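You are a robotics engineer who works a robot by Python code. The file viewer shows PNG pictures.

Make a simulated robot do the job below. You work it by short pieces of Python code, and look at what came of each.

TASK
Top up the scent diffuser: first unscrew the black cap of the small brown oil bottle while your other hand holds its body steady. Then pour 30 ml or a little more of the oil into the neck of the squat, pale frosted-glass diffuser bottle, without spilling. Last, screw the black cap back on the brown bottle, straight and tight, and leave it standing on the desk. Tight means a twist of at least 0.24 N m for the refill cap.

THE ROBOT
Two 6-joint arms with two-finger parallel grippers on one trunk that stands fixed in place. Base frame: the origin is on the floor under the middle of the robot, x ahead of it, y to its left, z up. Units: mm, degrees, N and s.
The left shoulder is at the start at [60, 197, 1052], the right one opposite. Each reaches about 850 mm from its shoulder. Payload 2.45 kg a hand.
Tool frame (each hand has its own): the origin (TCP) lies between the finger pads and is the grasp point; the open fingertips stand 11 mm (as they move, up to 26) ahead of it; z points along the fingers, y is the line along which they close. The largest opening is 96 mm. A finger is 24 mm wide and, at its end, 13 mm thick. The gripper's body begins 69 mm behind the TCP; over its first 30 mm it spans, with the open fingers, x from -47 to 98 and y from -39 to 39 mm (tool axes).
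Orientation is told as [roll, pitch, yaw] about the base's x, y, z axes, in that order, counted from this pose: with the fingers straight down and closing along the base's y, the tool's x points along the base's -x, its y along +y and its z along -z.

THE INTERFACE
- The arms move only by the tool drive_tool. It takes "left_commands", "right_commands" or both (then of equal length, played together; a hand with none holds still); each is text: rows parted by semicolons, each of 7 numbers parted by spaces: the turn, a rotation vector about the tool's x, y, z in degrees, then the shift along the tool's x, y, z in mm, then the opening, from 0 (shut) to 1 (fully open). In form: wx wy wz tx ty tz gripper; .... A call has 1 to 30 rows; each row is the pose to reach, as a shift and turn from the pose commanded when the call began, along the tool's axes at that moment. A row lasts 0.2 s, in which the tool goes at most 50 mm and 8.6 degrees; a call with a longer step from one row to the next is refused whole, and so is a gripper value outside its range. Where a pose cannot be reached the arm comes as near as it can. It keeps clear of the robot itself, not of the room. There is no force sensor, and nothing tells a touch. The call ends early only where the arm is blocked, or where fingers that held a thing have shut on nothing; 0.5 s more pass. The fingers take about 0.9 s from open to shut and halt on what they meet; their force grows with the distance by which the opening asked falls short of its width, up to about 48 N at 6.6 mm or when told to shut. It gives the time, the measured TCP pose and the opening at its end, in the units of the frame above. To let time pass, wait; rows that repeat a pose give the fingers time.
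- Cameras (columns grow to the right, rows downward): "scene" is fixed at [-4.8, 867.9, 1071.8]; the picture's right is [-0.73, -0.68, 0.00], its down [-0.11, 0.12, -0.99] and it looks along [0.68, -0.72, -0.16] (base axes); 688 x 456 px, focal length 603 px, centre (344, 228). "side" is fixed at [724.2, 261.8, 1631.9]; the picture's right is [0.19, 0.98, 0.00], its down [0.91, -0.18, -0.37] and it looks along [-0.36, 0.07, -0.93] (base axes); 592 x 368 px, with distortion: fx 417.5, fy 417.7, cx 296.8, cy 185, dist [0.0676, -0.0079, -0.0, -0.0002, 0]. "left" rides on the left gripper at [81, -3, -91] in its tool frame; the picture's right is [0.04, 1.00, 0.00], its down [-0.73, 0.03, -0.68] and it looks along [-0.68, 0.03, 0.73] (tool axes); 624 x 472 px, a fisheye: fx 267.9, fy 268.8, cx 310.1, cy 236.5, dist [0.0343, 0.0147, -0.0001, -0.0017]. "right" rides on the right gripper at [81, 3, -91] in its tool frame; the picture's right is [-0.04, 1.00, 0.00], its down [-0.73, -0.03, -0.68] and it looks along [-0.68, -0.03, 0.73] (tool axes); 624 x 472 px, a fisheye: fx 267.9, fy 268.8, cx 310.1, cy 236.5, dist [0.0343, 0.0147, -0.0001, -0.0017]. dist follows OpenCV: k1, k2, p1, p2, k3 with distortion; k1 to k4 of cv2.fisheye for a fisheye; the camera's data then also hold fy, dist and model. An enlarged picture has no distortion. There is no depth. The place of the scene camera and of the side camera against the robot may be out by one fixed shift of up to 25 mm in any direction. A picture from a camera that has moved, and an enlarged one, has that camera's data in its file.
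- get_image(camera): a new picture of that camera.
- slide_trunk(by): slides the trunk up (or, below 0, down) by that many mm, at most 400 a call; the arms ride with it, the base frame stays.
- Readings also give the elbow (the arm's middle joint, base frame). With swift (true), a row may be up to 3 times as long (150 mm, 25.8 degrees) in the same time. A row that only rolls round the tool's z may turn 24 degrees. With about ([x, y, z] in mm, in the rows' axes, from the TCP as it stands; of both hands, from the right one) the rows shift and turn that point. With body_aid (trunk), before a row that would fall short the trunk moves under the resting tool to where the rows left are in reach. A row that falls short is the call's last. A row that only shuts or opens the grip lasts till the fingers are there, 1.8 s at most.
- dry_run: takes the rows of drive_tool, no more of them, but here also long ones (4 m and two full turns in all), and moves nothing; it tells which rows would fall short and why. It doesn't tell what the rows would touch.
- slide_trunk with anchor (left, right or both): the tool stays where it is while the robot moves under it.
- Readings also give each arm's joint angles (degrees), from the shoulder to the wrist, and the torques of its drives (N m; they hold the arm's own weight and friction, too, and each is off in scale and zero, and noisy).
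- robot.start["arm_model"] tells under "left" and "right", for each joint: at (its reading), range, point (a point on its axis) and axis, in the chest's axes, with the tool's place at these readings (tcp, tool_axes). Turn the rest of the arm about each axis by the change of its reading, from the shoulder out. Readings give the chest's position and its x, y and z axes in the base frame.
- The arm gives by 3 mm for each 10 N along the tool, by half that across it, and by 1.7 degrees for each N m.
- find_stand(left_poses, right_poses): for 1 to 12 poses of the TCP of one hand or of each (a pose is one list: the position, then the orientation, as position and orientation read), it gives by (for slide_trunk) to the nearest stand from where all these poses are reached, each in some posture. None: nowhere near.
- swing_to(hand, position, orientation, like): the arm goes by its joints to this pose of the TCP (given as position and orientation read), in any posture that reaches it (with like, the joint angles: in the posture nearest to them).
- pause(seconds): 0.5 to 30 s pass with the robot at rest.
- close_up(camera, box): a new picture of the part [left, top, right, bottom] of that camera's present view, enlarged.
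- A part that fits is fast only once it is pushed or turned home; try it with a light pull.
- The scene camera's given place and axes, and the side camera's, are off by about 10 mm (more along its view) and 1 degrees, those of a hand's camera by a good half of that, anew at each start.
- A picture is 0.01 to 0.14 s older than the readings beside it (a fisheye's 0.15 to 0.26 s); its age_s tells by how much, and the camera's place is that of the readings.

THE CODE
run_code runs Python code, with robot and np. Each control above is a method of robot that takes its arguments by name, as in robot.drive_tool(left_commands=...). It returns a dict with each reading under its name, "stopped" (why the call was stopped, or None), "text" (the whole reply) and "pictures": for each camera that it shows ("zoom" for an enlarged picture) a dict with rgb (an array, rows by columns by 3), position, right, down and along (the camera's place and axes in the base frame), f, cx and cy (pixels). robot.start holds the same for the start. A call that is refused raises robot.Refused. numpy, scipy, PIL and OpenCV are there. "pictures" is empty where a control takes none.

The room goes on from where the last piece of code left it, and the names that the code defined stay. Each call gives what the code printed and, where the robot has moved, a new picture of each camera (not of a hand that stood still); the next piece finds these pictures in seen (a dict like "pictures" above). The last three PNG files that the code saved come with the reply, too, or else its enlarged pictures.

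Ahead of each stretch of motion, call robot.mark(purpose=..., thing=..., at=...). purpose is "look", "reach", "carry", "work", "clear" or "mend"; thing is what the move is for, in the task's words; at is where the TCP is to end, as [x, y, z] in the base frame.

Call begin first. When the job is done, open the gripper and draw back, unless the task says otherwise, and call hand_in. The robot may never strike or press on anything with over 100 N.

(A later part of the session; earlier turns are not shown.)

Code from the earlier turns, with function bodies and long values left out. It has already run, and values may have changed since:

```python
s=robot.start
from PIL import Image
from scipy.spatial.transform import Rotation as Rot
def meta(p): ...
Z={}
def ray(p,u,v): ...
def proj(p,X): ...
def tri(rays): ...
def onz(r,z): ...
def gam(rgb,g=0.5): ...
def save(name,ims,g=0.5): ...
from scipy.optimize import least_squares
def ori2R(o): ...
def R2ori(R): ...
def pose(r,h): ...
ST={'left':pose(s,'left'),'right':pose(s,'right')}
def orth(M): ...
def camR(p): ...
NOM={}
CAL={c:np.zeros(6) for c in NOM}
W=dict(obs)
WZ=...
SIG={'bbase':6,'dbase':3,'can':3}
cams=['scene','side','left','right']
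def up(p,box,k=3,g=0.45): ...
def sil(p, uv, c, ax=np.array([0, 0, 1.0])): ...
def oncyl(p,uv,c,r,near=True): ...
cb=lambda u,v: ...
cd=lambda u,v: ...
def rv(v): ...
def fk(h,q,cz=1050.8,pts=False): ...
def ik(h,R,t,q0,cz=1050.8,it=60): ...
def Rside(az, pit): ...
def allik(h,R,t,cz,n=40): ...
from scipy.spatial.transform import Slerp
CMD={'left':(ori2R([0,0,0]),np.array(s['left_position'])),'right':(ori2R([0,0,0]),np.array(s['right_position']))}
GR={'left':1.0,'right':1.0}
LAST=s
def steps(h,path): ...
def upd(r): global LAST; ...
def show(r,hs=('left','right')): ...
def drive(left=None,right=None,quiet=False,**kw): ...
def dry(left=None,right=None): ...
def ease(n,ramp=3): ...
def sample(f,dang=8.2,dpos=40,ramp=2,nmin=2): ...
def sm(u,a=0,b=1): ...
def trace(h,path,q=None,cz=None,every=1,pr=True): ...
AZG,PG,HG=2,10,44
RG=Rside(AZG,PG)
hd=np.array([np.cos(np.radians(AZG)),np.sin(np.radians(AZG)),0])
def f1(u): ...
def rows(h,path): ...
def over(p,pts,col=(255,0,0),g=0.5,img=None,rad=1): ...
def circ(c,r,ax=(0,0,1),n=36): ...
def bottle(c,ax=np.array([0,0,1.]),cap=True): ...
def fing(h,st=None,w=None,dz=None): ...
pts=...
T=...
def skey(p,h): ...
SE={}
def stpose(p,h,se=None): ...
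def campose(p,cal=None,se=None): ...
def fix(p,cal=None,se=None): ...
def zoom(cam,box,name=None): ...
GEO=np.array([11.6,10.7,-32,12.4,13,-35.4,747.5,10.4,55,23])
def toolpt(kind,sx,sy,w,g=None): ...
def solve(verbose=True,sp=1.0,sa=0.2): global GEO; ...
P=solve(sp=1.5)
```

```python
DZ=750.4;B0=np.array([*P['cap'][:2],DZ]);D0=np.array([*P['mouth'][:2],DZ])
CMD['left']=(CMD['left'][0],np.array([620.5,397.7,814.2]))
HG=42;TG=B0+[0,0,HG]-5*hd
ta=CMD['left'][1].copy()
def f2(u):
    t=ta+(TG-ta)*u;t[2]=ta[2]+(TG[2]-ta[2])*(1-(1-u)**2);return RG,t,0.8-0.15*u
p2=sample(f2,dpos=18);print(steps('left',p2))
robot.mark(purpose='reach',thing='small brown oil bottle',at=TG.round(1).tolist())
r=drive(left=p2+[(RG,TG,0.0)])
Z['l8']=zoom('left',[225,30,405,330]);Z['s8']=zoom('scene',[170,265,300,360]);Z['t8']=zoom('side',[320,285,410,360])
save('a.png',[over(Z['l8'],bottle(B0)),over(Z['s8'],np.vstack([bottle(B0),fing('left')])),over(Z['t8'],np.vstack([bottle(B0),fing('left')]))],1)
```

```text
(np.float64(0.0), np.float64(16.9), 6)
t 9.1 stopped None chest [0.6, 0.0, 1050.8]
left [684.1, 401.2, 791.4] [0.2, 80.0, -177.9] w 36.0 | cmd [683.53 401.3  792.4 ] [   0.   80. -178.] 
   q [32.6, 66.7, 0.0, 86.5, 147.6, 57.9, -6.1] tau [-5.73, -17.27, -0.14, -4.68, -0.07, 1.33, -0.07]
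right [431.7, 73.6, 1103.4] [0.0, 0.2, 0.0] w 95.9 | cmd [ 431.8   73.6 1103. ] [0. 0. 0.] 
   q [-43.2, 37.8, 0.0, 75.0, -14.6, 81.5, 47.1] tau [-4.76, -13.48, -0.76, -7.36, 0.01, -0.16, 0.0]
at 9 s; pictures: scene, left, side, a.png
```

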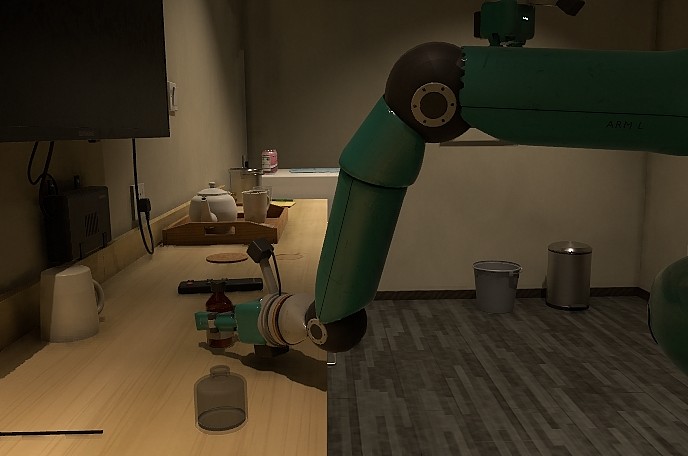

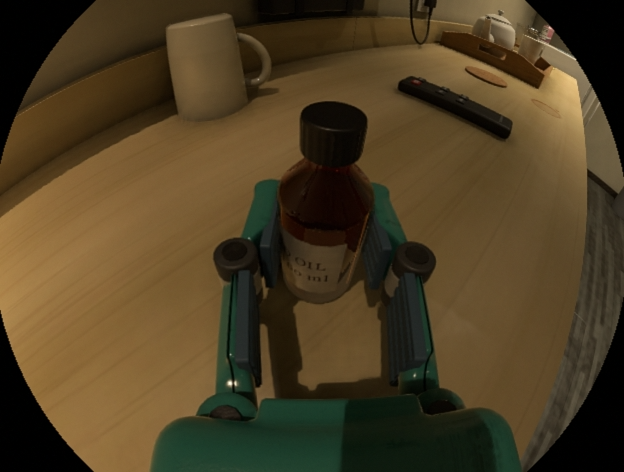

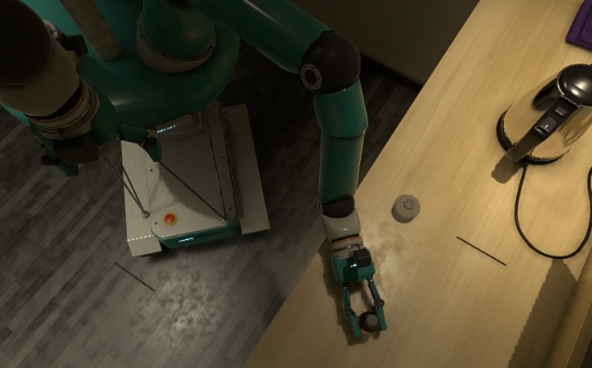

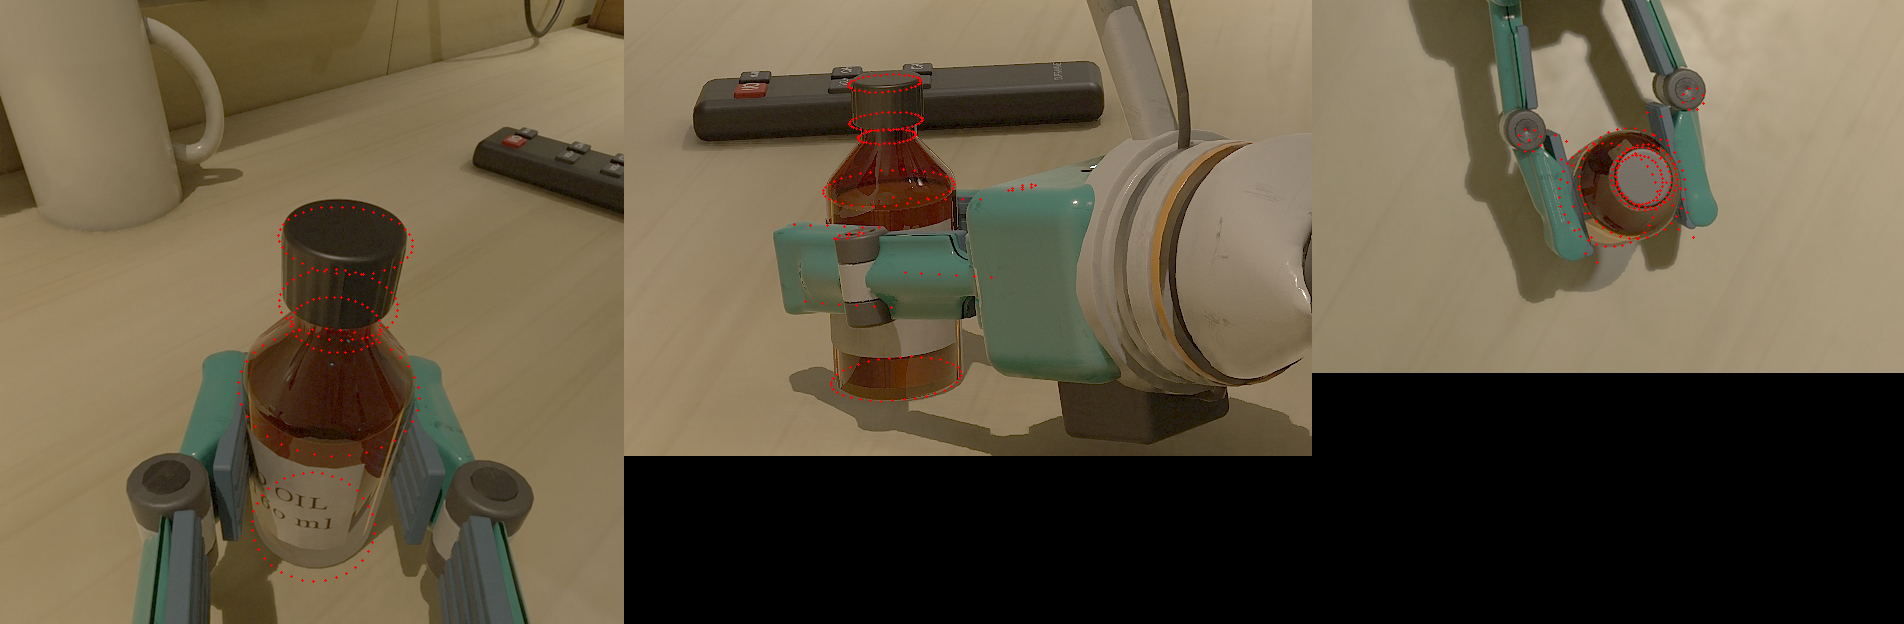

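```python
GRASP=(RG.copy(),TG.copy())
bt=RG.T@(B0-TG);bax=RG.T@np.array([0,0,1.])   # bottle base and axis in left tool frame
AZW=-85;RW=Rside(AZW,PG);BW=np.array([450,120,880.]);TW=BW-RW@bt
def Rd(yaw): return ori2R([0,0,yaw])
YAW0=-114
def f3(u):
    t=TG+(TW-TG)*sm(u,0.04,1);t[2]=TG[2]+(TW[2]-TG[2])*(1-(1-u)**2.2)
    return Rside(AZG+(AZW-AZG)*sm(u,0.12,1),PG),t,0.0
tr0=CMD['right'][1].copy();TRH=BW+[0,0,104+32]
def f3r(u):
    t=tr0+(TRH-tr0)*sm(u,0,0.9);t[2]=tr0[2]+(TRH[2]-tr0[2])*sm(u,0.3,1)
    return Rd(YAW0*u),t,1-0.52*u
U=ease(22,2);p3=[f3(u) for u in U];p3r=[f3r(u) for u in U]
print(steps('left',p3),steps('right',p3r));trace('left',p3,every=2);trace('right',p3r,every=10)
print(dry(p3,p3r))
TRG=BW+[0,0,104]
ex=[(Rd(YAW0),TRG,0.48),(Rd(YAW0),TRG,0.2)]+[(Rd(YAW0+a),TRG,0.2) for a in[15,30,45,90,180,210,270,330]]
print(dry(p3[1::2]+[p3[-1]]*len(ex),p3r[1::2]+ex))
```

```text
(np.float64(7.4), np.float64(28.9), 22) (np.float64(5.7), np.float64(9.9), 22)
0 [684. 401. 797.] [ 33.  66.   0.  87. 148.  58.  -6.] e0.0 wr [465. 394. 836.] el [ 330.  395. 1089.]
2 [681. 398. 819.] [ 32.  63.   0.  91. 149.  58.  -7.] e0.0 wr [463. 391. 858.] el [ 327.  394. 1111.]
4 [666. 381. 843.] [ 31.  58.   0.  98. 148.  59.  -8.] e0.0 wr [448. 381. 881.] el [ 320.  394. 1138.]
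6 [641. 351. 863.] [ 31.  53.   0. 105. 140.  61.  -6.] e0.0 wr [425. 380. 901.] el [ 307.  398. 1163.]
8 [610. 314. 880.] [ 33.  49.   0. 111. 126.  61.  -3.] e0.0 wr [403. 384. 918.] el [ 292.  404. 1183.]
10 [574. 272. 894.] [ 34.  46.   0. 114. 110.  61.   3.] e0.0 wr [390. 390. 932.] el [ 280.  407. 1197.]
12 [538. 229. 905.] [ 33.  44.   0. 115.  93.  63.   9.] e0.0 wr [390. 390. 943.] el [ 275.  405. 1206.]
14 [504. 189. 913.] [ 31.  44.   0. 114.  79.  65.  14.] e0.0 wr [400. 381. 951.] el [ 279.  398. 1212.]
16 [476. 156. 918.] [ 28.  44.   0. 113.  69.  67.  18.] e0.0 wr [414. 365. 957.] el [ 287.  386. 1214.]
18 [457. 133. 921.] [ 26.  45.   0. 112.  63.  69.  21.] e0.0 wr [426. 349. 960.] el [ 295.  376. 1214.]
20 [450. 125. 922.] [ 24.  45.   0. 112.  61.  69.  21.] e0.0 wr [430. 343. 960.] el [ 298.  372. 1214.]
21 [450. 125. 922.] [ 24.  45.   0. 112.  61.  70.  21.] e0.0 wr [431. 342. 960.] el [ 298.  371. 1214.]
0 [ 432.   74. 1103.] [-43.  38.   0.  76. -15.  81.  49.] e0.0 wr [ 432.   74. 1325.] el [ 230. -131. 1335.]
10 [ 442.  101. 1086.] [-44.  43.   0.  71. -14.  81. 105.] e0.0 wr [ 442.  101. 1307.] el [ 244. -107. 1320.]
20 [ 450.  120. 1016.] [-43.  49.   0.  75. -15.  71. 162.] e0.0 wr [ 450.  120. 1238.] el [ 262.  -88. 1299.]
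21 [ 450.  120. 1016.] [-43.  49.   0.  75. -15.  71. 164.] e0.0 wr [ 450.  120. 1238.] el [ 262.  -88. 1299.]
right hand would fall short: row 10, 11, 12, 13, 14, 15, 16, 17, 18, 19, 20, 21, 22 (row 10: the arm would meet the robot's body; short by 7.0 mm and 6.0 degrees; no clear posture reaches the last pose from here; it does with the tool turned by [6.0, 14.0, 0.0] degrees about the base axes; with body_aid the robot looks for a place from which the rows are in reach)
right hand would fall short: row 5, 6, 7, 8, 9, 10, 11, 12, 13, 14, 15, 16, 17, 18, 19, 20, 21 (row 5: the arm would meet the robot's body; short by 6.0 mm and 5.0 degrees; no clear posture reaches the last pose from here; it does with the tool turned by [15.0, -2.0, 0.0] degrees about the base axes; with body_aid the robot looks for a place from which the rows are in reach)
at 9 s; pictures: scene, side
```

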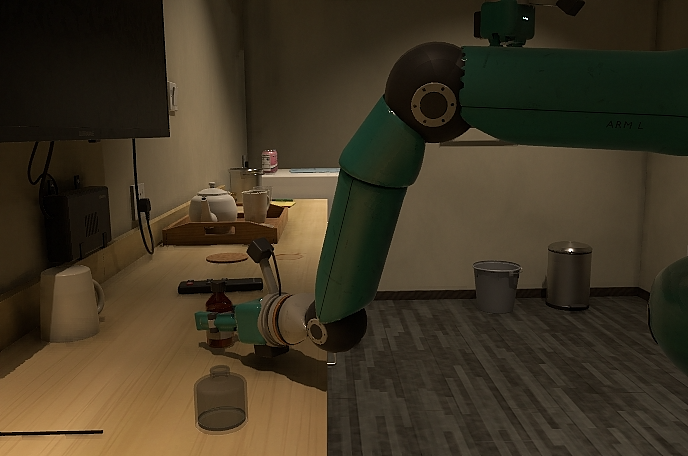

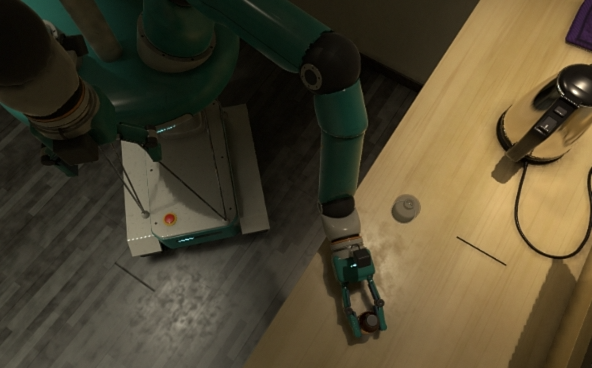

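```python
def plan3(BW_,AZW_,YAW0_):
    global BW,AZW,RW,TW,TRH,TRG,YAW0,p3,p3r
    BW=np.array(BW_,float);AZW=AZW_;RW=Rside(AZW,PG);TW=BW-RW@bt;TRH=BW+[0,0,104+30];TRG=BW+[0,0,104];YAW0=YAW0_
    U=ease(22,2);p3=[f3(u) for u in U];p3r=[f3r(u) for u in U]
    ex=[(Rd(YAW0),TRG,0.48),(Rd(YAW0),TRG,0.2)]+[(Rd(YAW0+a),TRG,0.2) for a in[15,30,45,60,90,180,210,270,330]]
    print(BW,steps('left',p3),trace('left',p3,pr=False),trace('right',p3r,pr=False))
    print(dry(p3[1::2]+[p3[-1]]*len(ex),p3r[1::2]+ex))
plan3([470,50,890],-80,-120)
plan3([450,30,890],-80,-122)
```

```text
[470.  50. 890.] (np.float64(6.97), np.float64(32.4), 22) [ 14.55  45.52   0.   116.98  77.32  62.73  15.83] [-36.04  41.92   0.    81.81 -17.22  69.31 164.02]
every row is in reach
[450.  30. 890.] (np.float64(6.97), np.float64(34.5), 22) [ 12.46  45.05   0.   122.21  81.78  61.33  10.65] [-35.63  37.06   0.    89.72 -17.7   66.3  166.67]
every row is in reach
at 9 s; pictures: scene, side
```

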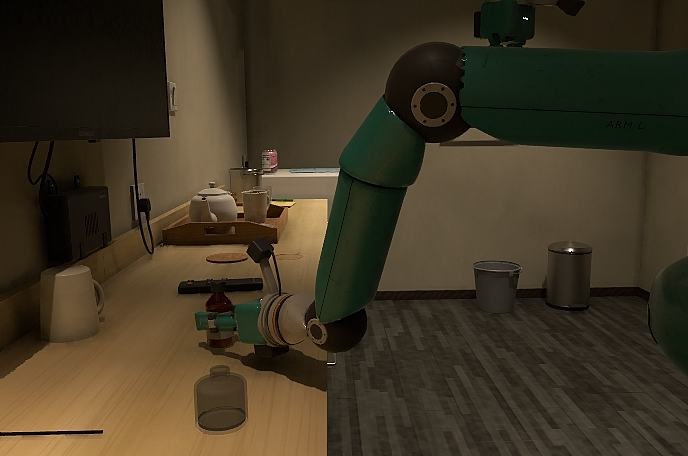

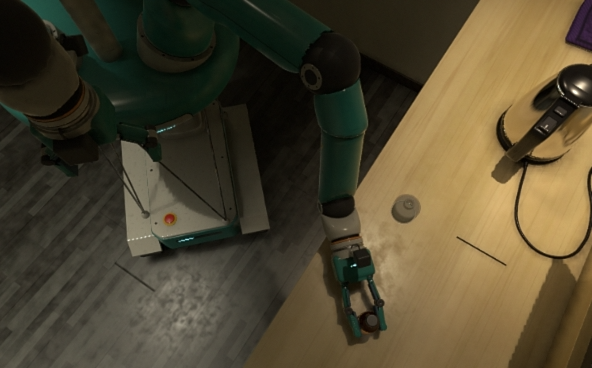

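```python
plan3([470,50,890],-85,-121)
robot.mark(purpose='carry',thing='small brown oil bottle',at=TW.round(1).tolist())
r=drive(left=p3,right=p3r)
def zat(cam,X,half,ar=1.0):
    p=dict(s['pictures'][cam],cam=cam,st=dict(ST));u,v=proj(fix(p),X)[0];H,Wd=p['rgb'].shape[:2]
    return zoom(cam,[max(0,u-half*ar),max(0,v-half),min(Wd,u+half*ar),min(H,v+half)])
C=BW+[0,0,92]
Z['s9']=zat('scene',C,55);Z['l9']=zat('left',C+[0,0,5],100);Z['r9']=zat('right',C+[0,0,12],100);Z['t9']=zat('side',C,50)
pts=np.vstack([bottle(BW),fing('left'),fing('right')])
save('a.png',[over(Z['l9'],pts,g=.4),over(Z['r9'],pts,g=.4)],1);save('b.png',[over(Z['s9'],pts,g=.4,rad=0),over(Z['t9'],pts,g=.4,rad=0)],1)
```

```text
[470.  50. 890.] (np.float64(7.4), np.float64(32.4), 22) [ 14.19  46.87   0.   112.42  70.92  65.04  20.74] [-36.04  41.92   0.    81.81 -17.22  69.31 165.02]
every row is in reach
t 11.4 stopped stopped in row 8 (left hand): the held thing left the tool; the commanded pose is now the measured one chest [0.7, 0.1, 1050.8]
left [644.5, 336.0, 867.5] [1.4, 79.8, 172.8] w 0.0 | cmd [469.56  54.98 932.  ] [ 0. 80. 95.] 
   q [29.6, 52.3, 0.0, 106.2, 140.9, 60.3, -6.4] tau [-5.05, -16.15, 0.14, -4.64, -0.1, 1.56, 0.01]
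right [442.3, 66.7, 1104.0] [0.0, 0.1, -37.5] w 77.6 | cmd [ 470.   50. 1024.] [   0.    0. -121.] 
   q [-41.9, 38.2, 0.0, 73.7, -14.9, 82.0, 83.2] tau [-4.42, -12.91, -0.68, -7.55, 0.05, -0.08, 0.0]
t: 11.4
left_position: [644.5, 336.0, 867.5]
left_orientation: [1.4, 79.8, 172.8]
left_gripper_width: 0.0
left_joint angles: [29.6, 52.3, 0.0, 106.2, 140.9, 60.3, -6.4]
left_joint torques: [-5.05, -16.15, 0.14, -4.64, -0.1, 1.56, 0.01]
left_elbow: [308.2, 387.1, 1168.9]
right_position: [442.3, 66.7, 1104.0]
right_orientation: [0.0, 0.1, -37.5]
right_gripper_width: 77.6
right_joint angles: [-41.9, 38.2, 0.0, 73.7, -14.9, 82.0, 83.2]
right_joint torques: [-4.42, -12.91, -0.68, -7.55, 0.05, -0.08, 0.0]
right_elbow: [231.5, -134.5, 1331.9]
left joints allow a turn about the tool's z of: [160.0, -170.0]
right joints allow a turn about the tool's z of: [90.0, -250.0]
trunk travel left (down, up): [-527.0, 63.0]
chest position: [0.7, 0.1, 1050.8]
chest axes: [[1.0, 0.0, -0.0006], [0.0, 1.0, 0.0], [0.0006, 0.0, 1.0]]
stopped in row 8 (left hand): the held thing left the tool; the commanded pose is now the measured one
Traceback (most recent call last):
  File "code23", line 9, in <module>
    Z['s9']=zat('scene',C,55);Z['l9']=zat('left',C+[0,0,5],100);Z['r9']=zat('right',C+[0,0,12],100);Z['t9']=zat('side',C,50)
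                                      ~~~^^^^^^^^^^^^^^^^^^^^^^
  File "code23", line 7, in zat
    return zoom(cam,[max(0,u-half*ar),max(0,v-half),min(Wd,u+half*ar),min(H,v+half)])
  File "code18", line 20, in zoom
    r=robot.close_up(camera=cam,box=[int(round(b)) for b in box]); p=r['pictures']['zoom'];p['cam']=cam;p['st']=dict(ST);p['w']={h:LAST[h+'_gripper_width'] for h in('left','right')}
Refused: 717 is not a number from 0 to 624
at 12 s; pictures: scene, right, left, side, 060_zoom.png
```

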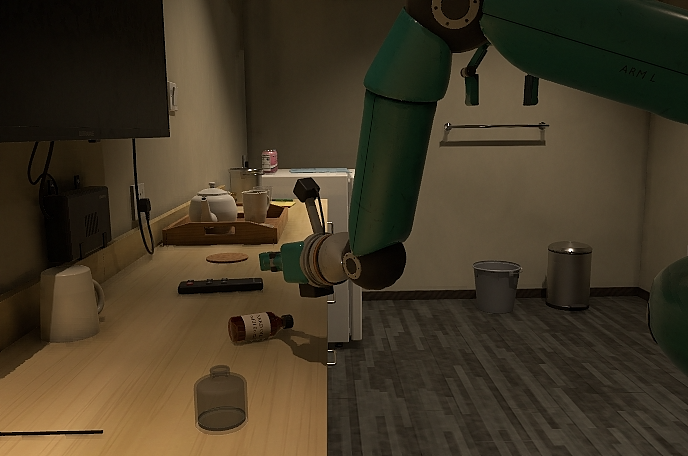

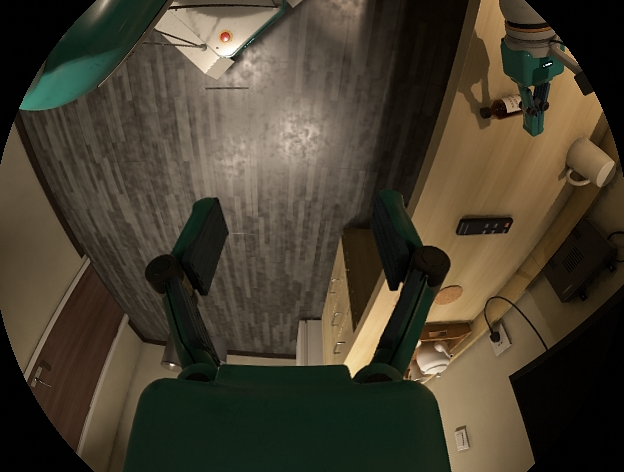

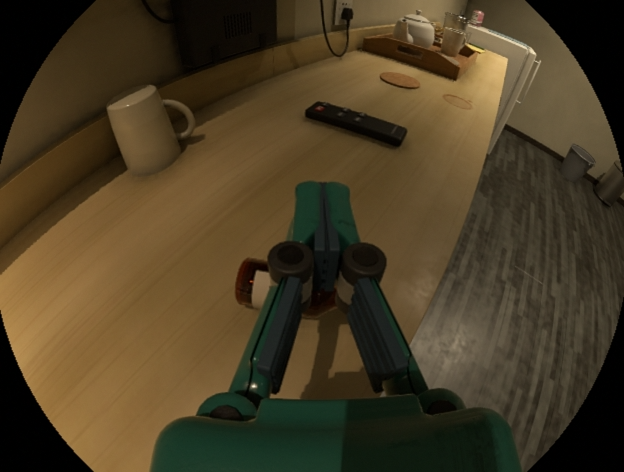

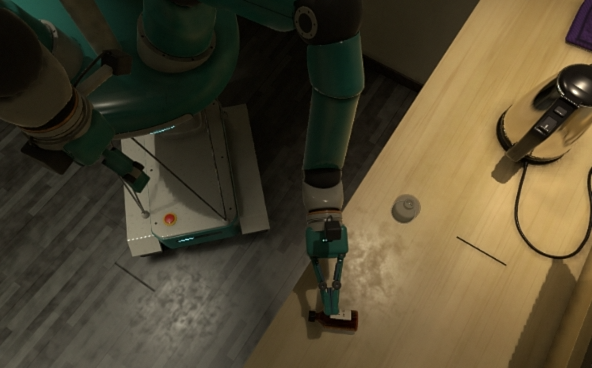

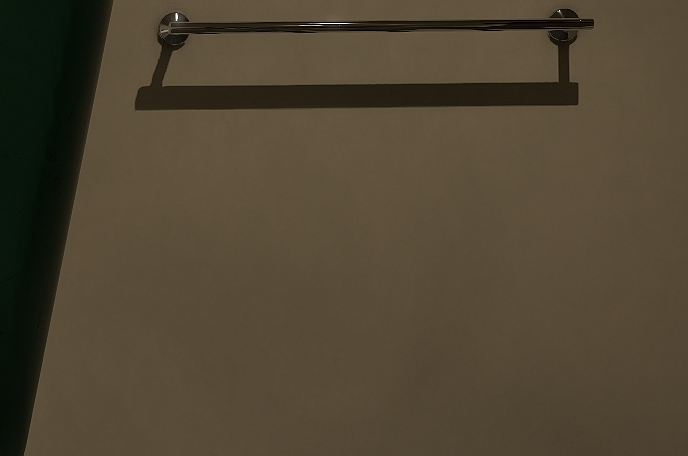

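```python
for h in('left','right'): CMD[h]=(ST[h][0].copy(),ST[h][1].copy())
Z['s10']=zoom('scene',[205,290,319,366]);Z['t10']=zoom('side',[290,290,388,351]);Z['r10']=zoom('right',[470,70,550,150])
save('a.png',[Z['s10'],Z['t10'],Z['r10']],0.5)
Image.fromarray(np.hstack([up(Z['t8'],[130,0,480,320],3,0.5),up(Z['l8'],[100,304,560,624],3,0.5)])).save('b.png')
r=robot.get_image(camera='side');print(r['text'])
```

```text
taken
at 12 s; pictures: a.png
```

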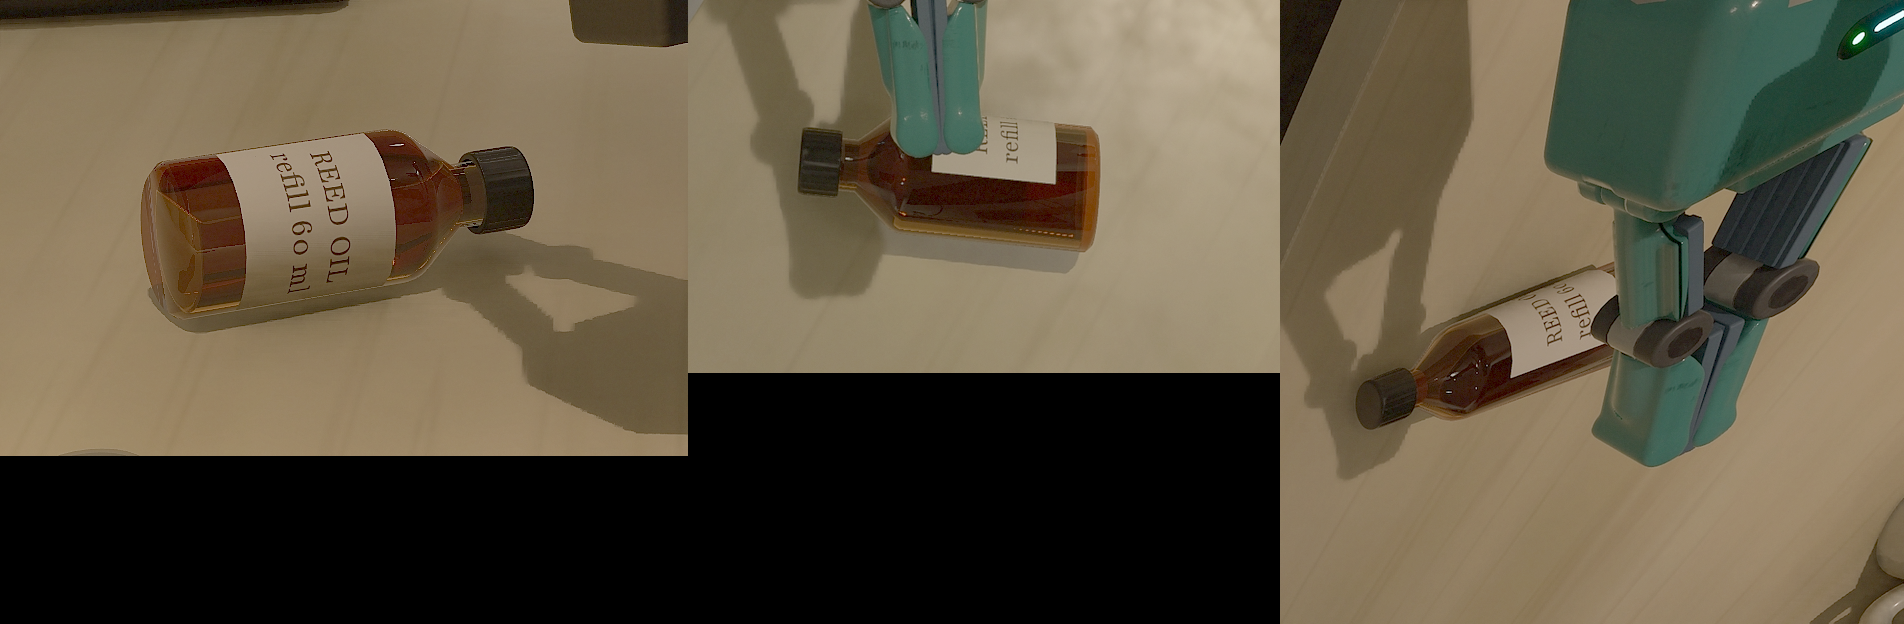

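```python
Image.fromarray(np.hstack([up(Z['t8'],[130,0,480,320],2,0.5),up(Z['l8'],[100,304,560,624],2,0.5)])).save('b.png')
zc=DZ+18.85
ct=onz(ray(fix(Z['t10']),800-688,160),zc);bs=onz(ray(fix(Z['t10']),1096-688,190),zc)
print(ct,bs,np.linalg.norm(ct-bs))
print(tri([ray(fix(Z['t10']),800-688,160),ray(fix(Z['r10']),1368-1280,405)]),onz(ray(fix(Z['s10']),170,240),zc))
ax=(ct-bs)/np.linalg.norm(ct-bs);print(np.degrees(np.arctan2(ax[1],ax[0])))
Z['s11']=zoom('scene',[205,290,319,366]);Z['t11']=zoom('side',[290,290,388,351])
pts=bottle(bs,ax)
save('a.png',[over(Z['s11'],pts),over(Z['t11'],pts),over(Z['r10'],pts)],1)
azb=np.degrees(np.arctan2(ax[1],ax[0]))
for pit in [100,90]:
  R=Rside(azb,pit)
  for psi in [0,-15,-30,15,30]:
    R2=rv(ax*psi)@R
    print(pit,psi,R2[:,2],ik('left',R2,bs+ax*42-5*R2[:,2],[24,50,0,60,-19,74,60]))
```

```text
[654.16 297.64 769.25] [681.67 386.35 769.25] 92.87740117028925
(array([653.77, 298.14, 766.9 ]), [0.5, 0.5]) [680.6  384.01 769.25]
-107.22980420029648
100 0 [ 0.05  0.17 -0.98] (array([ 11.85,  74.66,   0.  ,  37.08, -32.19,  62.48,  74.12]), np.float64(0.011796191582717568))
100 -15 [-0.19  0.24 -0.95] (array([  9.72,  91.79,   0.  ,   2.  , -33.34,  92.17,  64.14]), np.float64(39.408170751801265))
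100 -30 [-0.42  0.31 -0.85] (array([  8.47,  93.56,   0.  ,   2.  , -36.45, 105.14,  64.67]), np.float64(93.88993196334808))
100 15 [ 0.29  0.09 -0.95] (array([ 14.87,  62.14,   0.  ,  65.16, -35.56,  33.58,  82.84]), np.float64(0.0005810796278491171))
100 30 [ 0.52  0.02 -0.85] (array([ 18.75,  57.05,   0.  ,  80.71, -53.37,   9.12, 101.59]), np.float64(0.004113486352227131))
90 0 [-0. -0. -1.] (array([ 14.67,  88.61,   0.  ,   3.46, -19.25,  83.04,  59.56]), np.float64(6.086528221099548))
90 -15 [-0.25  0.08 -0.97] (array([ 12.36,  90.37,   0.  ,   2.  , -24.41,  96.56,  62.17]), np.float64(57.51549860770435))
90 -30 [-0.48  0.15 -0.87] (array([ 11.02,  92.11,   0.  ,   2.  , -27.85, 109.02,  65.04]), np.float64(109.94096387215016))
90 15 [ 0.25 -0.08 -0.97] (array([ 17.88,  64.6 ,   0.  ,  56.09, -14.89,  41.67,  61.99]), np.float64(0.0032023815961645624))
90 30 [ 0.48 -0.15 -0.87] (array([21.9 , 58.43,  0.  , 73.5 ,  5.85, 18.03, 40.69]), np.float64(0.0024745193139084965))
at 12 s; pictures: b.png, a.png
```

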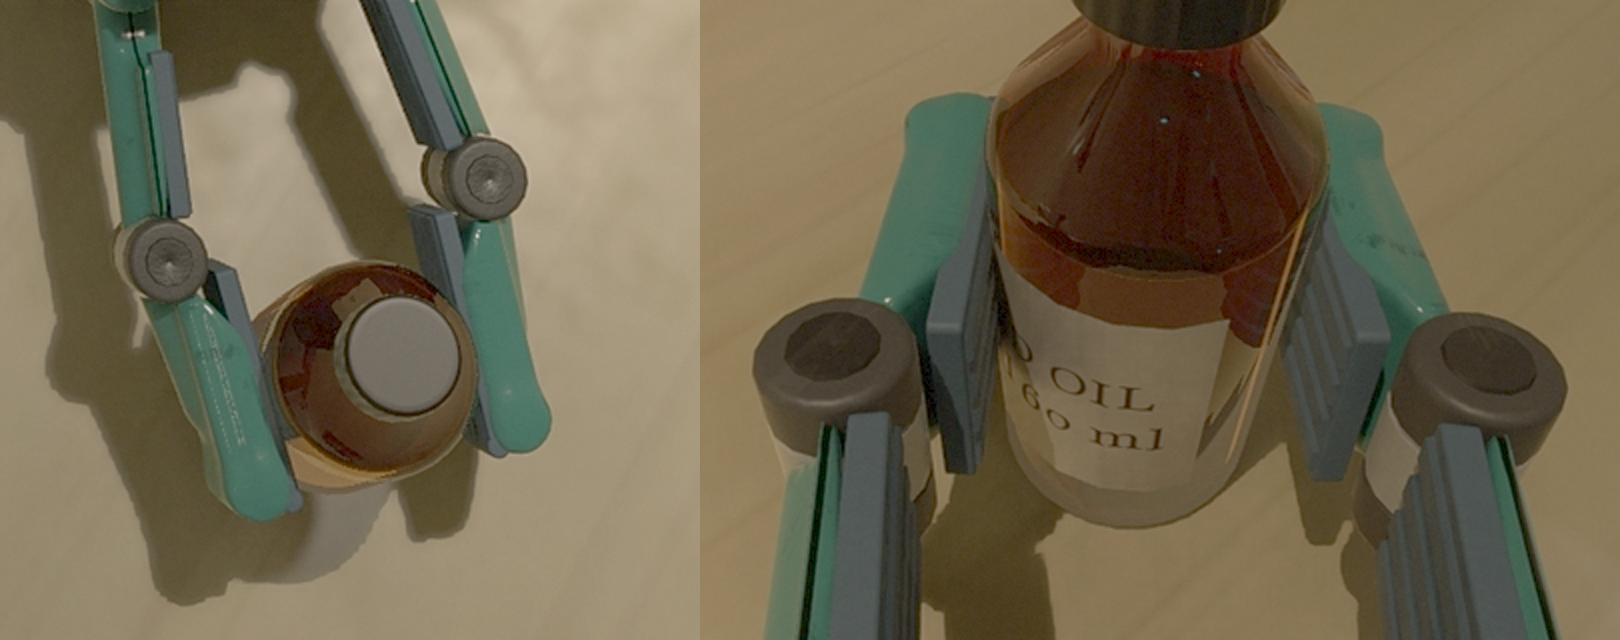

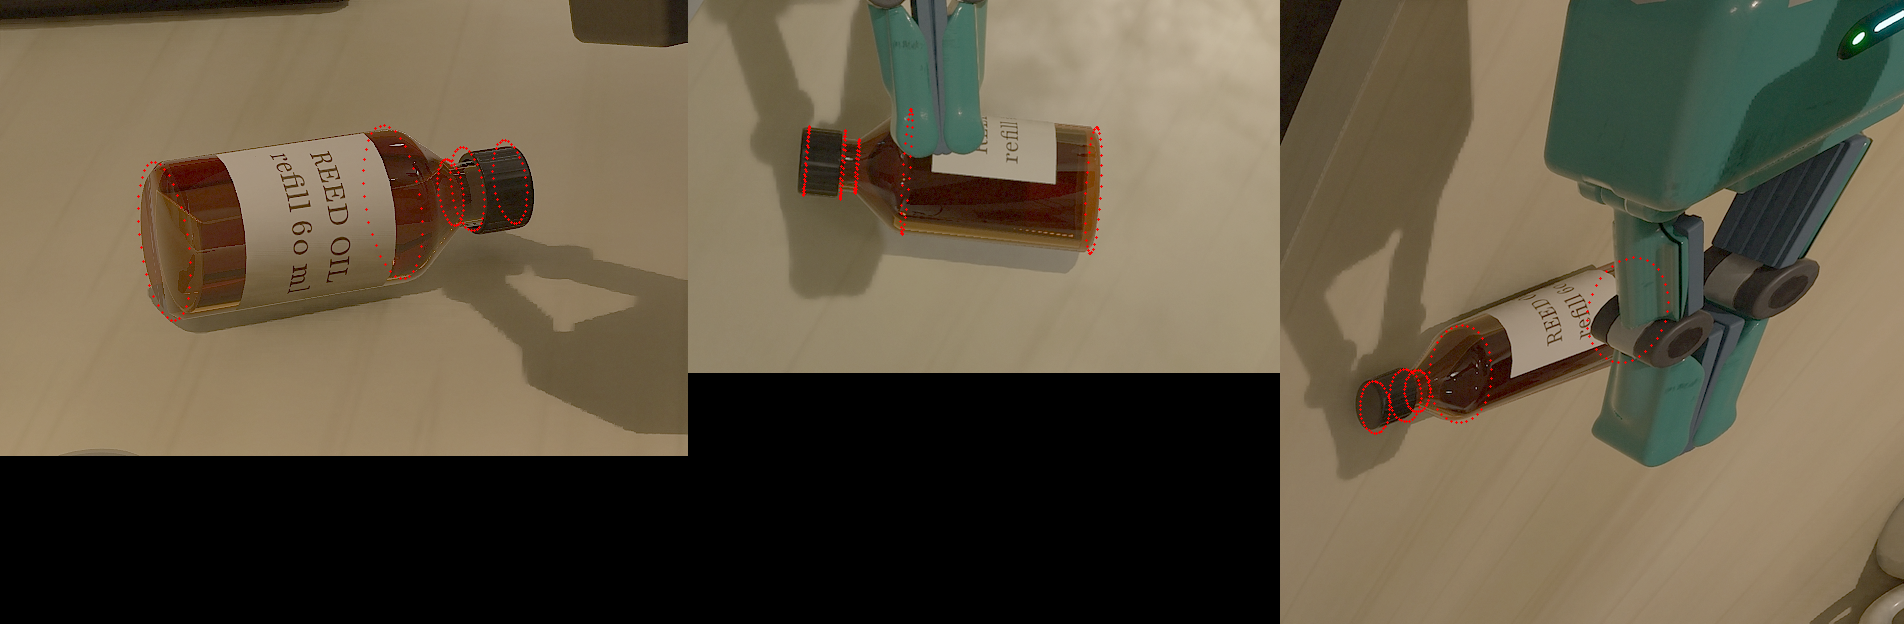

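```python
bs=np.array([680.7,385.0,768.7]);azb=-107.3;ax=np.array([np.cos(np.radians(azb)),np.sin(np.radians(azb)),0])
RL=Rside(azb,100);ZO=11.5
TL=bs+ax*41-ZO*RL[:,2];TLH=TL+[0,0,48]
Rc,tc=CMD['left'];az0=np.degrees(np.arctan2(Rc[1,2],Rc[0,2]));pit0=np.degrees(np.arcsin(-Rc[2,2]));print(az0,pit0,TL)
sl=Slerp([0,1],Rot.from_matrix([Rc,RL]))
def f4(u):
    t=tc+(TLH-tc)*sm(u,0.45,1)+np.array([-35,-5,5])*np.sin(np.pi*u)
    return sl(u).as_matrix(),t,0.68*sm(u,0,0.6)
p4=sample(f4,7.5);print(steps('left',p4));trace('left',p4)
print(dry(left=p4+[(RL,TL,0.68)]))
```

```text
-8.622472290698996 10.196922631860021 [667.91 343.95 780.03]
(np.float64(7.36), np.float64(11.1), 19)
0 [642. 336. 868.] [ 30.  52.   0. 106. 139.  58.  -7.] e0.0 wr [428. 373. 912.] el [ 307.  393. 1172.]
1 [638. 335. 868.] [ 30.  50.   0. 106. 135.  54.  -7.] e0.0 wr [428. 380. 923.] el [ 301.  395. 1180.]
2 [632. 334. 869.] [ 31.  48.   0. 106. 129.  49.  -8.] e0.0 wr [429. 390. 939.] el [ 293.  396. 1192.]
3 [626. 333. 870.] [ 31.  45.   0. 105. 123.  43.  -7.] e0.0 wr [432. 398. 956.] el [ 286.  396. 1203.]
4 [621. 333. 871.] [ 30.  43.   0. 104. 115.  37.  -4.] e0.0 wr [437. 404. 973.] el [ 281.  394. 1213.]
5 [617. 332. 871.] [ 30.  42.   0. 103. 106.  32.   1.] e0.0 wr [445. 408. 989.] el [ 277.  391. 1222.]
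6 [613. 332. 872.] [ 29.  41.   0. 101.  93.  27.   9.] e0.0 wr [ 454.  409. 1005.] el [ 275.  387. 1229.]
7 [611. 331. 872.] [27. 40.  0. 99. 77. 23. 20.] e0.0 wr [ 466.  408. 1021.] el [ 275.  382. 1234.]
8 [610. 331. 872.] [26. 40.  0. 96. 58. 22. 35.] e0.0 wr [ 479.  406. 1035.] el [ 277.  376. 1237.]
9 [611. 331. 870.] [24. 40.  0. 93. 38. 22. 51.] e0.0 wr [ 495.  401. 1046.] el [ 282.  370. 1237.]
10 [615. 332. 866.] [22. 42.  0. 89. 21. 25. 63.] e0.0 wr [ 513.  395. 1053.] el [ 291.  364. 1232.]
11 [620. 334. 860.] [20. 44.  0. 84.  7. 29. 72.] e0.0 wr [ 534.  387. 1057.] el [ 302.  356. 1225.]
12 [627. 336. 854.] [19. 47.  0. 78. -3. 34. 77.] e0.0 wr [ 555.  377. 1059.] el [ 315.  347. 1214.]
13 [635. 337. 847.] [ 17.  50.   0.  72. -11.  40.  80.] e0.0 wr [ 577.  366. 1059.] el [ 328.  337. 1200.]
14 [644. 339. 840.] [ 15.  54.   0.  65. -17.  46.  81.] e0.0 wr [ 599.  353. 1057.] el [ 342.  326. 1183.]
15 [653. 341. 834.] [ 13.  59.   0.  58. -23.  53.  80.] e0.0 wr [ 620.  339. 1054.] el [ 356.  313. 1164.]
16 [661. 343. 830.] [ 12.  63.   0.  50. -27.  59.  77.] e0.0 wr [ 640.  324. 1050.] el [ 369.  298. 1142.]
17 [666. 344. 828.] [ 11.  67.   0.  44. -30.  64.  75.] e0.0 wr [ 651.  313. 1047.] el [ 376.  287. 1127.]
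18 [668. 344. 828.] [ 10.  68.   0.  41. -32.  66.  74.] e0.0 wr [ 656.  307. 1046.] el [ 379.  281. 1118.]
every row is in reach
at 12 s; pictures: scene, side
```

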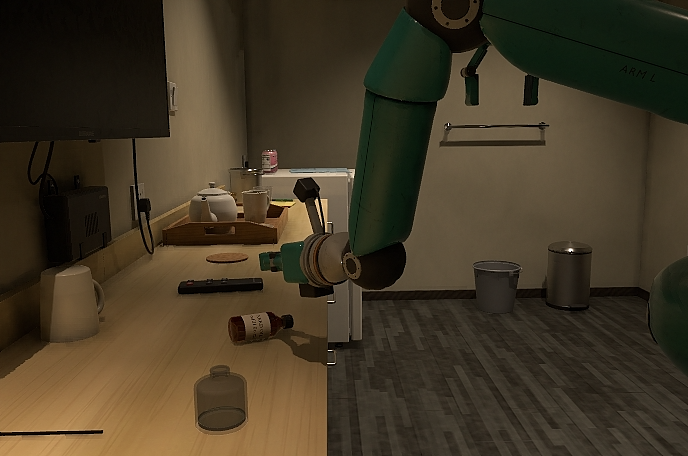

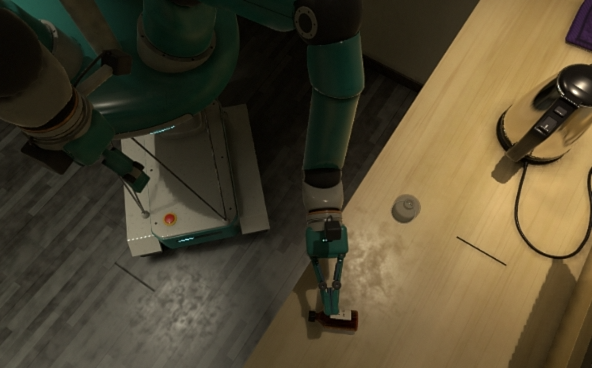

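```python
def drive(left=None,right=None,quiet=False,**kw):
    a={}
    if left: a['left_commands']=rows('left',left)
    if right: a['right_commands']=rows('right',right)
    r=robot.drive_tool(**a,**kw);upd(r)
    for h,p in(('left',left),('right',right)):
        if p:
            CMD[h]=(p[-1][0].copy(),np.array(p[-1][1],float)) if not r['stopped'] else (ST[h][0].copy(),ST[h][1].copy());GR[h]=p[-1][2]
    if not quiet: show(r)
    if r['stopped']: print(r['text'])
    return r
def zat(cam,X,half,ar=1.0):
    p=dict(s['pictures'][cam],cam=cam,st=dict(ST));u,v=proj(fix(p),X)[0];H,Wd=p['rgb'].shape[:2]
    u=np.clip(u,half*ar,Wd-half*ar);v=np.clip(v,half,H-half)
    return zoom(cam,[u-half*ar,v-half,u+half*ar,v+half])
robot.mark(purpose='mend',thing='small brown oil bottle',at=TL.round(1).tolist())
r=drive(left=p4)
M=bs+ax*46
Z['l12']=zat('left',M,85);Z['s12']=zat('scene',M+[0,0,35],55);Z['r12']=zat('right',M+[0,0,30],50)
pts=np.vstack([bottle(bs,ax),fing('left')])
save('a.png',[over(Z[k],pts) for k in('l12','s12','r12')],1)
```

```text
t 15.7 stopped None chest [0.9, 0.2, 1050.8]
left [668.8, 343.8, 829.7] [-0.1, -9.7, 72.8] w 66.1 | cmd [667.91 343.95 828.03] [  0.  -10.   72.7] 
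   q [10.1, 68.1, 0.0, 40.2, -31.1, 66.2, 73.6] tau [-7.27, -19.18, 0.24, -6.53, -0.19, -0.07, 0.02]
right [442.6, 66.7, 1103.7] [0.0, 0.1, -37.3] w 77.6 | cmd [ 442.3   66.7 1104. ] [  0.    0.1 -37.5] 
   q [-41.9, 38.2, 0.0, 73.7, -14.9, 82.0, 83.2] tau [-4.89, -13.27, -0.57, -7.5, 0.0, -0.18, -0.04]
at 16 s; pictures: scene, left, side, a.png
```

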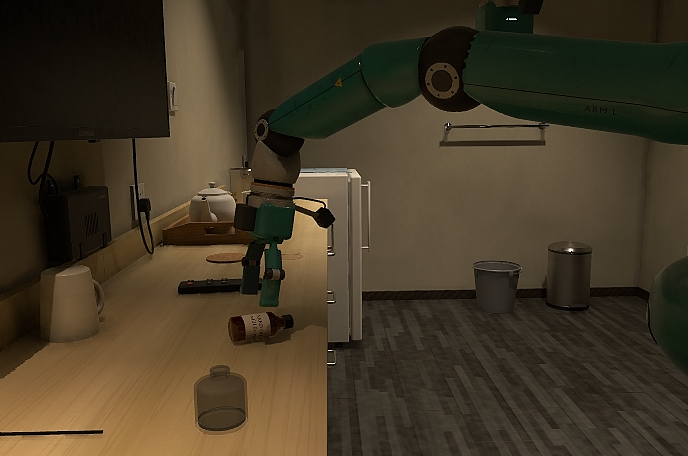

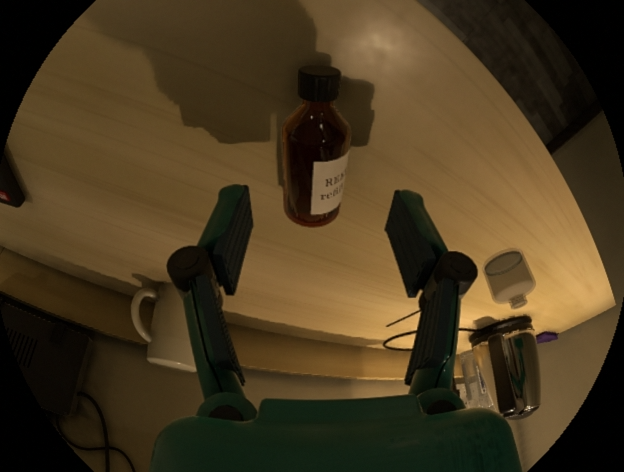

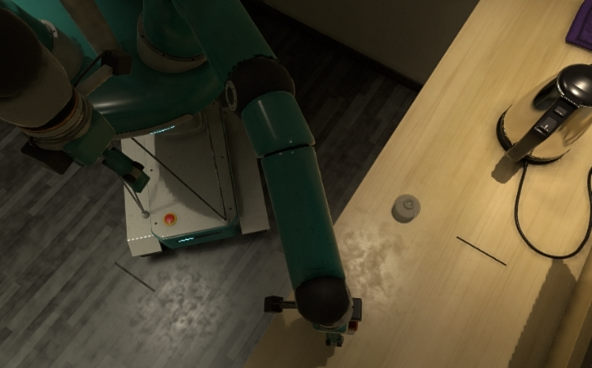

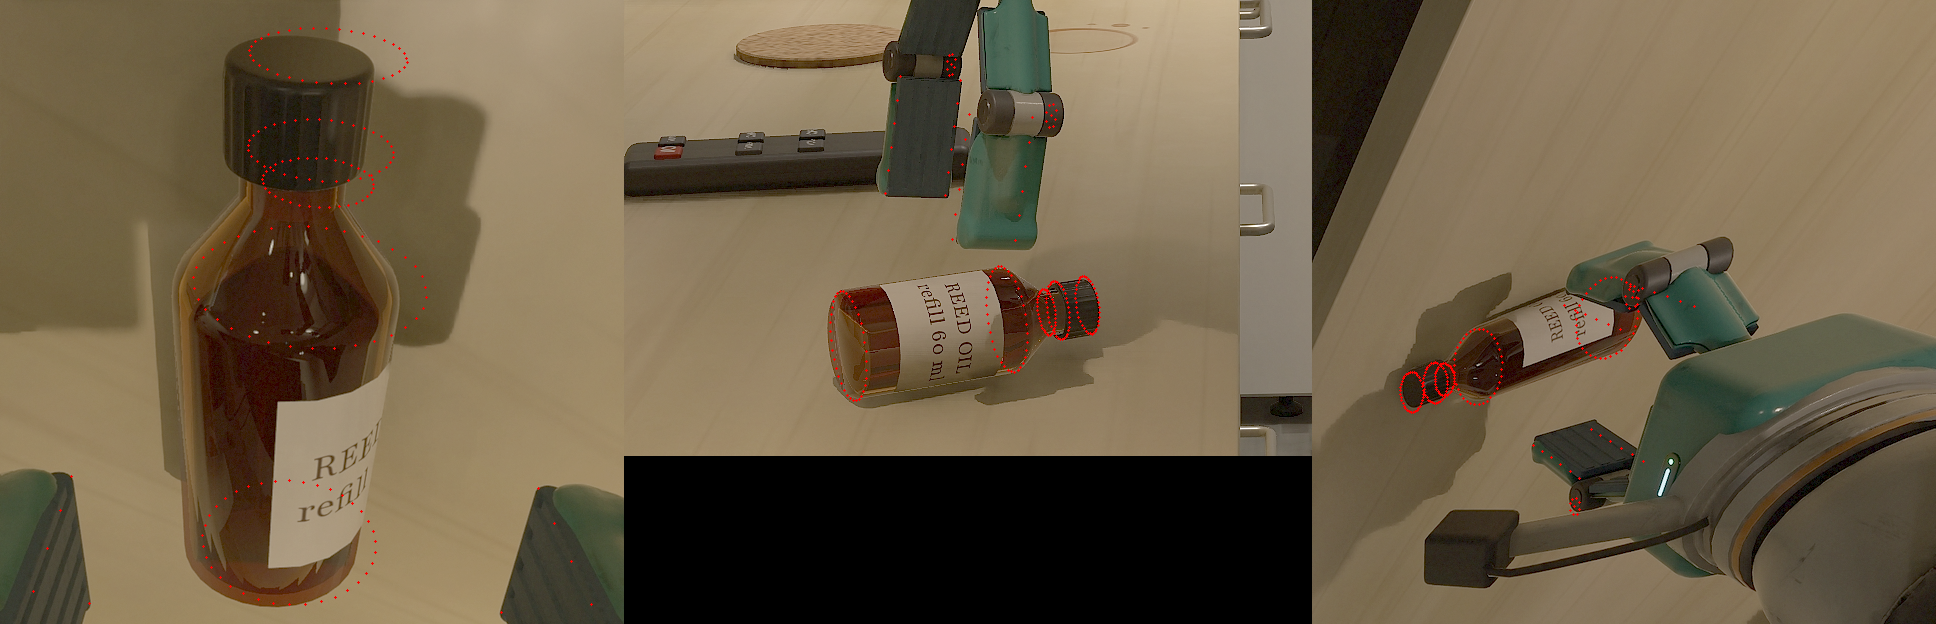

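```python
def toolcam(p):
    q=dict(p);q['st']={h:(np.eye(3),np.zeros(3)) for h in('left','right')};return fix(q)
def fitaxis(items,c0,a0,prior=None,wa=None):
    # items: (cam(fixed),kind,r,h,uv)
    a0=np.array(a0,float);e1=np.cross(a0,[.3,.5,.8]);e1/=np.linalg.norm(e1);e2=np.cross(a0,e1)
    def un(x):
        a=a0+np.radians(x[3])*e1+np.radians(x[4])*e2;return x[:3],a/np.linalg.norm(a)
    def res(x):
        c,a=un(x);r=[]
        for q,kind,rad,h,uv in items:
            o,d=ray(q,*uv)
            if kind=='s':
                n=np.cross(d,a);r.append(abs((o-c)@n/np.linalg.norm(n))-rad)
            elif kind=='p':
                v=c+a*h-o;r+=list(v-(v@d)*d)
            else:
                C=circ(c+a*h,rad,a,720)-o;E=C-np.outer(C@d,d);i=np.argmin((E**2).sum(1));tg=E[(i+1)%720]-E[i-1];n=np.cross(tg,d);r.append(E[i]@n/np.linalg.norm(n))
        r+=list(x[3:]*(wa or 0.02))
        if prior: r+=list((x[:3]-c0)*prior)
        return np.array(r)
    o=least_squares(res,np.r_[c0,0,0],diff_step=None,jac='3-point');c,a=un(o.x);return c,a,o.fun
q=toolcam(Z['l12']);R,t=ST['left']
it=[(q,'s',10.4,0,uv) for uv in[(224,72),(225,160),(374,78),(366,165)]]+[(q,'s',18.85,0,uv) for uv in[(172,295),(186,555),(399,295),(361,550)]]+[(q,'c',9.8,92.2,(299,36)),(q,'c',10.4,79.6,(297,190)),(q,'c',18.3,0.4,(273,606))]
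c,a,f=fitaxis(it,R.T@(bs-t),R.T@ax);print('tool',c,a,f,'\nworld',t+R@c,R@a, 'at41',c+41*a)
q=toolcam(Z['l8'])
it=[(q,'s',10.4,0,uv) for uv in[(281,235),(283,300),(408,240),(394,305)]]+[(q,'s',18.85,0,uv) for uv in[(243,385),(254,535),(415,385),(371,540)]]+[(q,'c',9.8,92.2,(344,200)),(q,'c',10.4,79.6,(338,328)),(q,'c',18.3,0.4,(313,567))]
c8,a8,f=fitaxis(it,bt,bax);print(c8,a8,f,bt,bax)
print(np.array(seen['left']['position'])-(t+R@NOM['left'][1]),fk('left',LAST['left_joint angles'])[1])
```

```text
tool [-34.47  -2.47  68.9 ] [ 0.99 -0.   -0.15] [-0.12 -0.2  -0.11  0.2   0.21  0.38 -0.39  0.56 -0.01  0.13 -0.2   0.01 -0.02] 
world [684.75 386.58 767.6 ] [-0.3  -0.96 -0.02] at41 [ 6.08 -2.48 62.84]
[-40.9    0.28  15.97] [ 0.99  0.   -0.16] [ 0.18 -0.22  0.13  0.18  0.03  0.55 -0.45  0.7  -0.1   0.09 -0.38  0.01 -0.02] [-40.49   0.    12.22] [ 0.98 -0.   -0.17]
[-0.07  1.76 -0.16] [668.29 345.1  831.68]
at 16 s; pictures: none, as the robot has not moved
```

```python
R,t=ST['left'];CMD['left']=(CMD['left'][0],t.copy())
TL=t+R@(c+41*a)-12.5*RL[:,2];TL[2]=779.3;print(TL)
ta=t.copy()
def f5(u):
    x=ta+(TL-ta)*u;x[:2]=ta[:2]+(TL-ta)[:2]*sm(u,0,.6);return RL,x,0.68-0.1*u
robot.mark(purpose='mend',thing='small brown oil bottle',at=TL.round(1).tolist())
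r=drive(left=sample(f5,dpos=16)+[(RL,TL,0.0)])
LB=[225,60,435,330]
Z['l13']=zoom('left',LB);Z['s13']=zat('scene',M,38)
save('a.png',[Z['l13'],Z['s13']])
```

```text
[671.98 345.35 779.3 ]
t 18.2 stopped None chest [1.0, 0.1, 1050.8]
left [671.7, 346.6, 779.1] [-0.2, -10.3, 72.7] w 37.0 | cmd [671.98 345.35 779.3 ] [  0.  -10.   72.7] 
   q [11.6, 74.5, 0.0, 36.0, -32.2, 63.4, 73.9] tau [-7.51, -20.59, 0.25, -7.8, -0.08, -0.09, -0.08]
right [442.6, 66.7, 1103.7] [0.0, 0.1, -37.3] w 77.6 | cmd [ 442.3   66.7 1104. ] [  0.    0.1 -37.5] 
   q [-41.9, 38.2, 0.0, 73.7, -14.9, 82.0, 83.2] tau [-5.01, -13.65, -0.82, -7.61, -0.03, -0.14, -0.04]
at 18 s; pictures: scene, left, side, a.png
```

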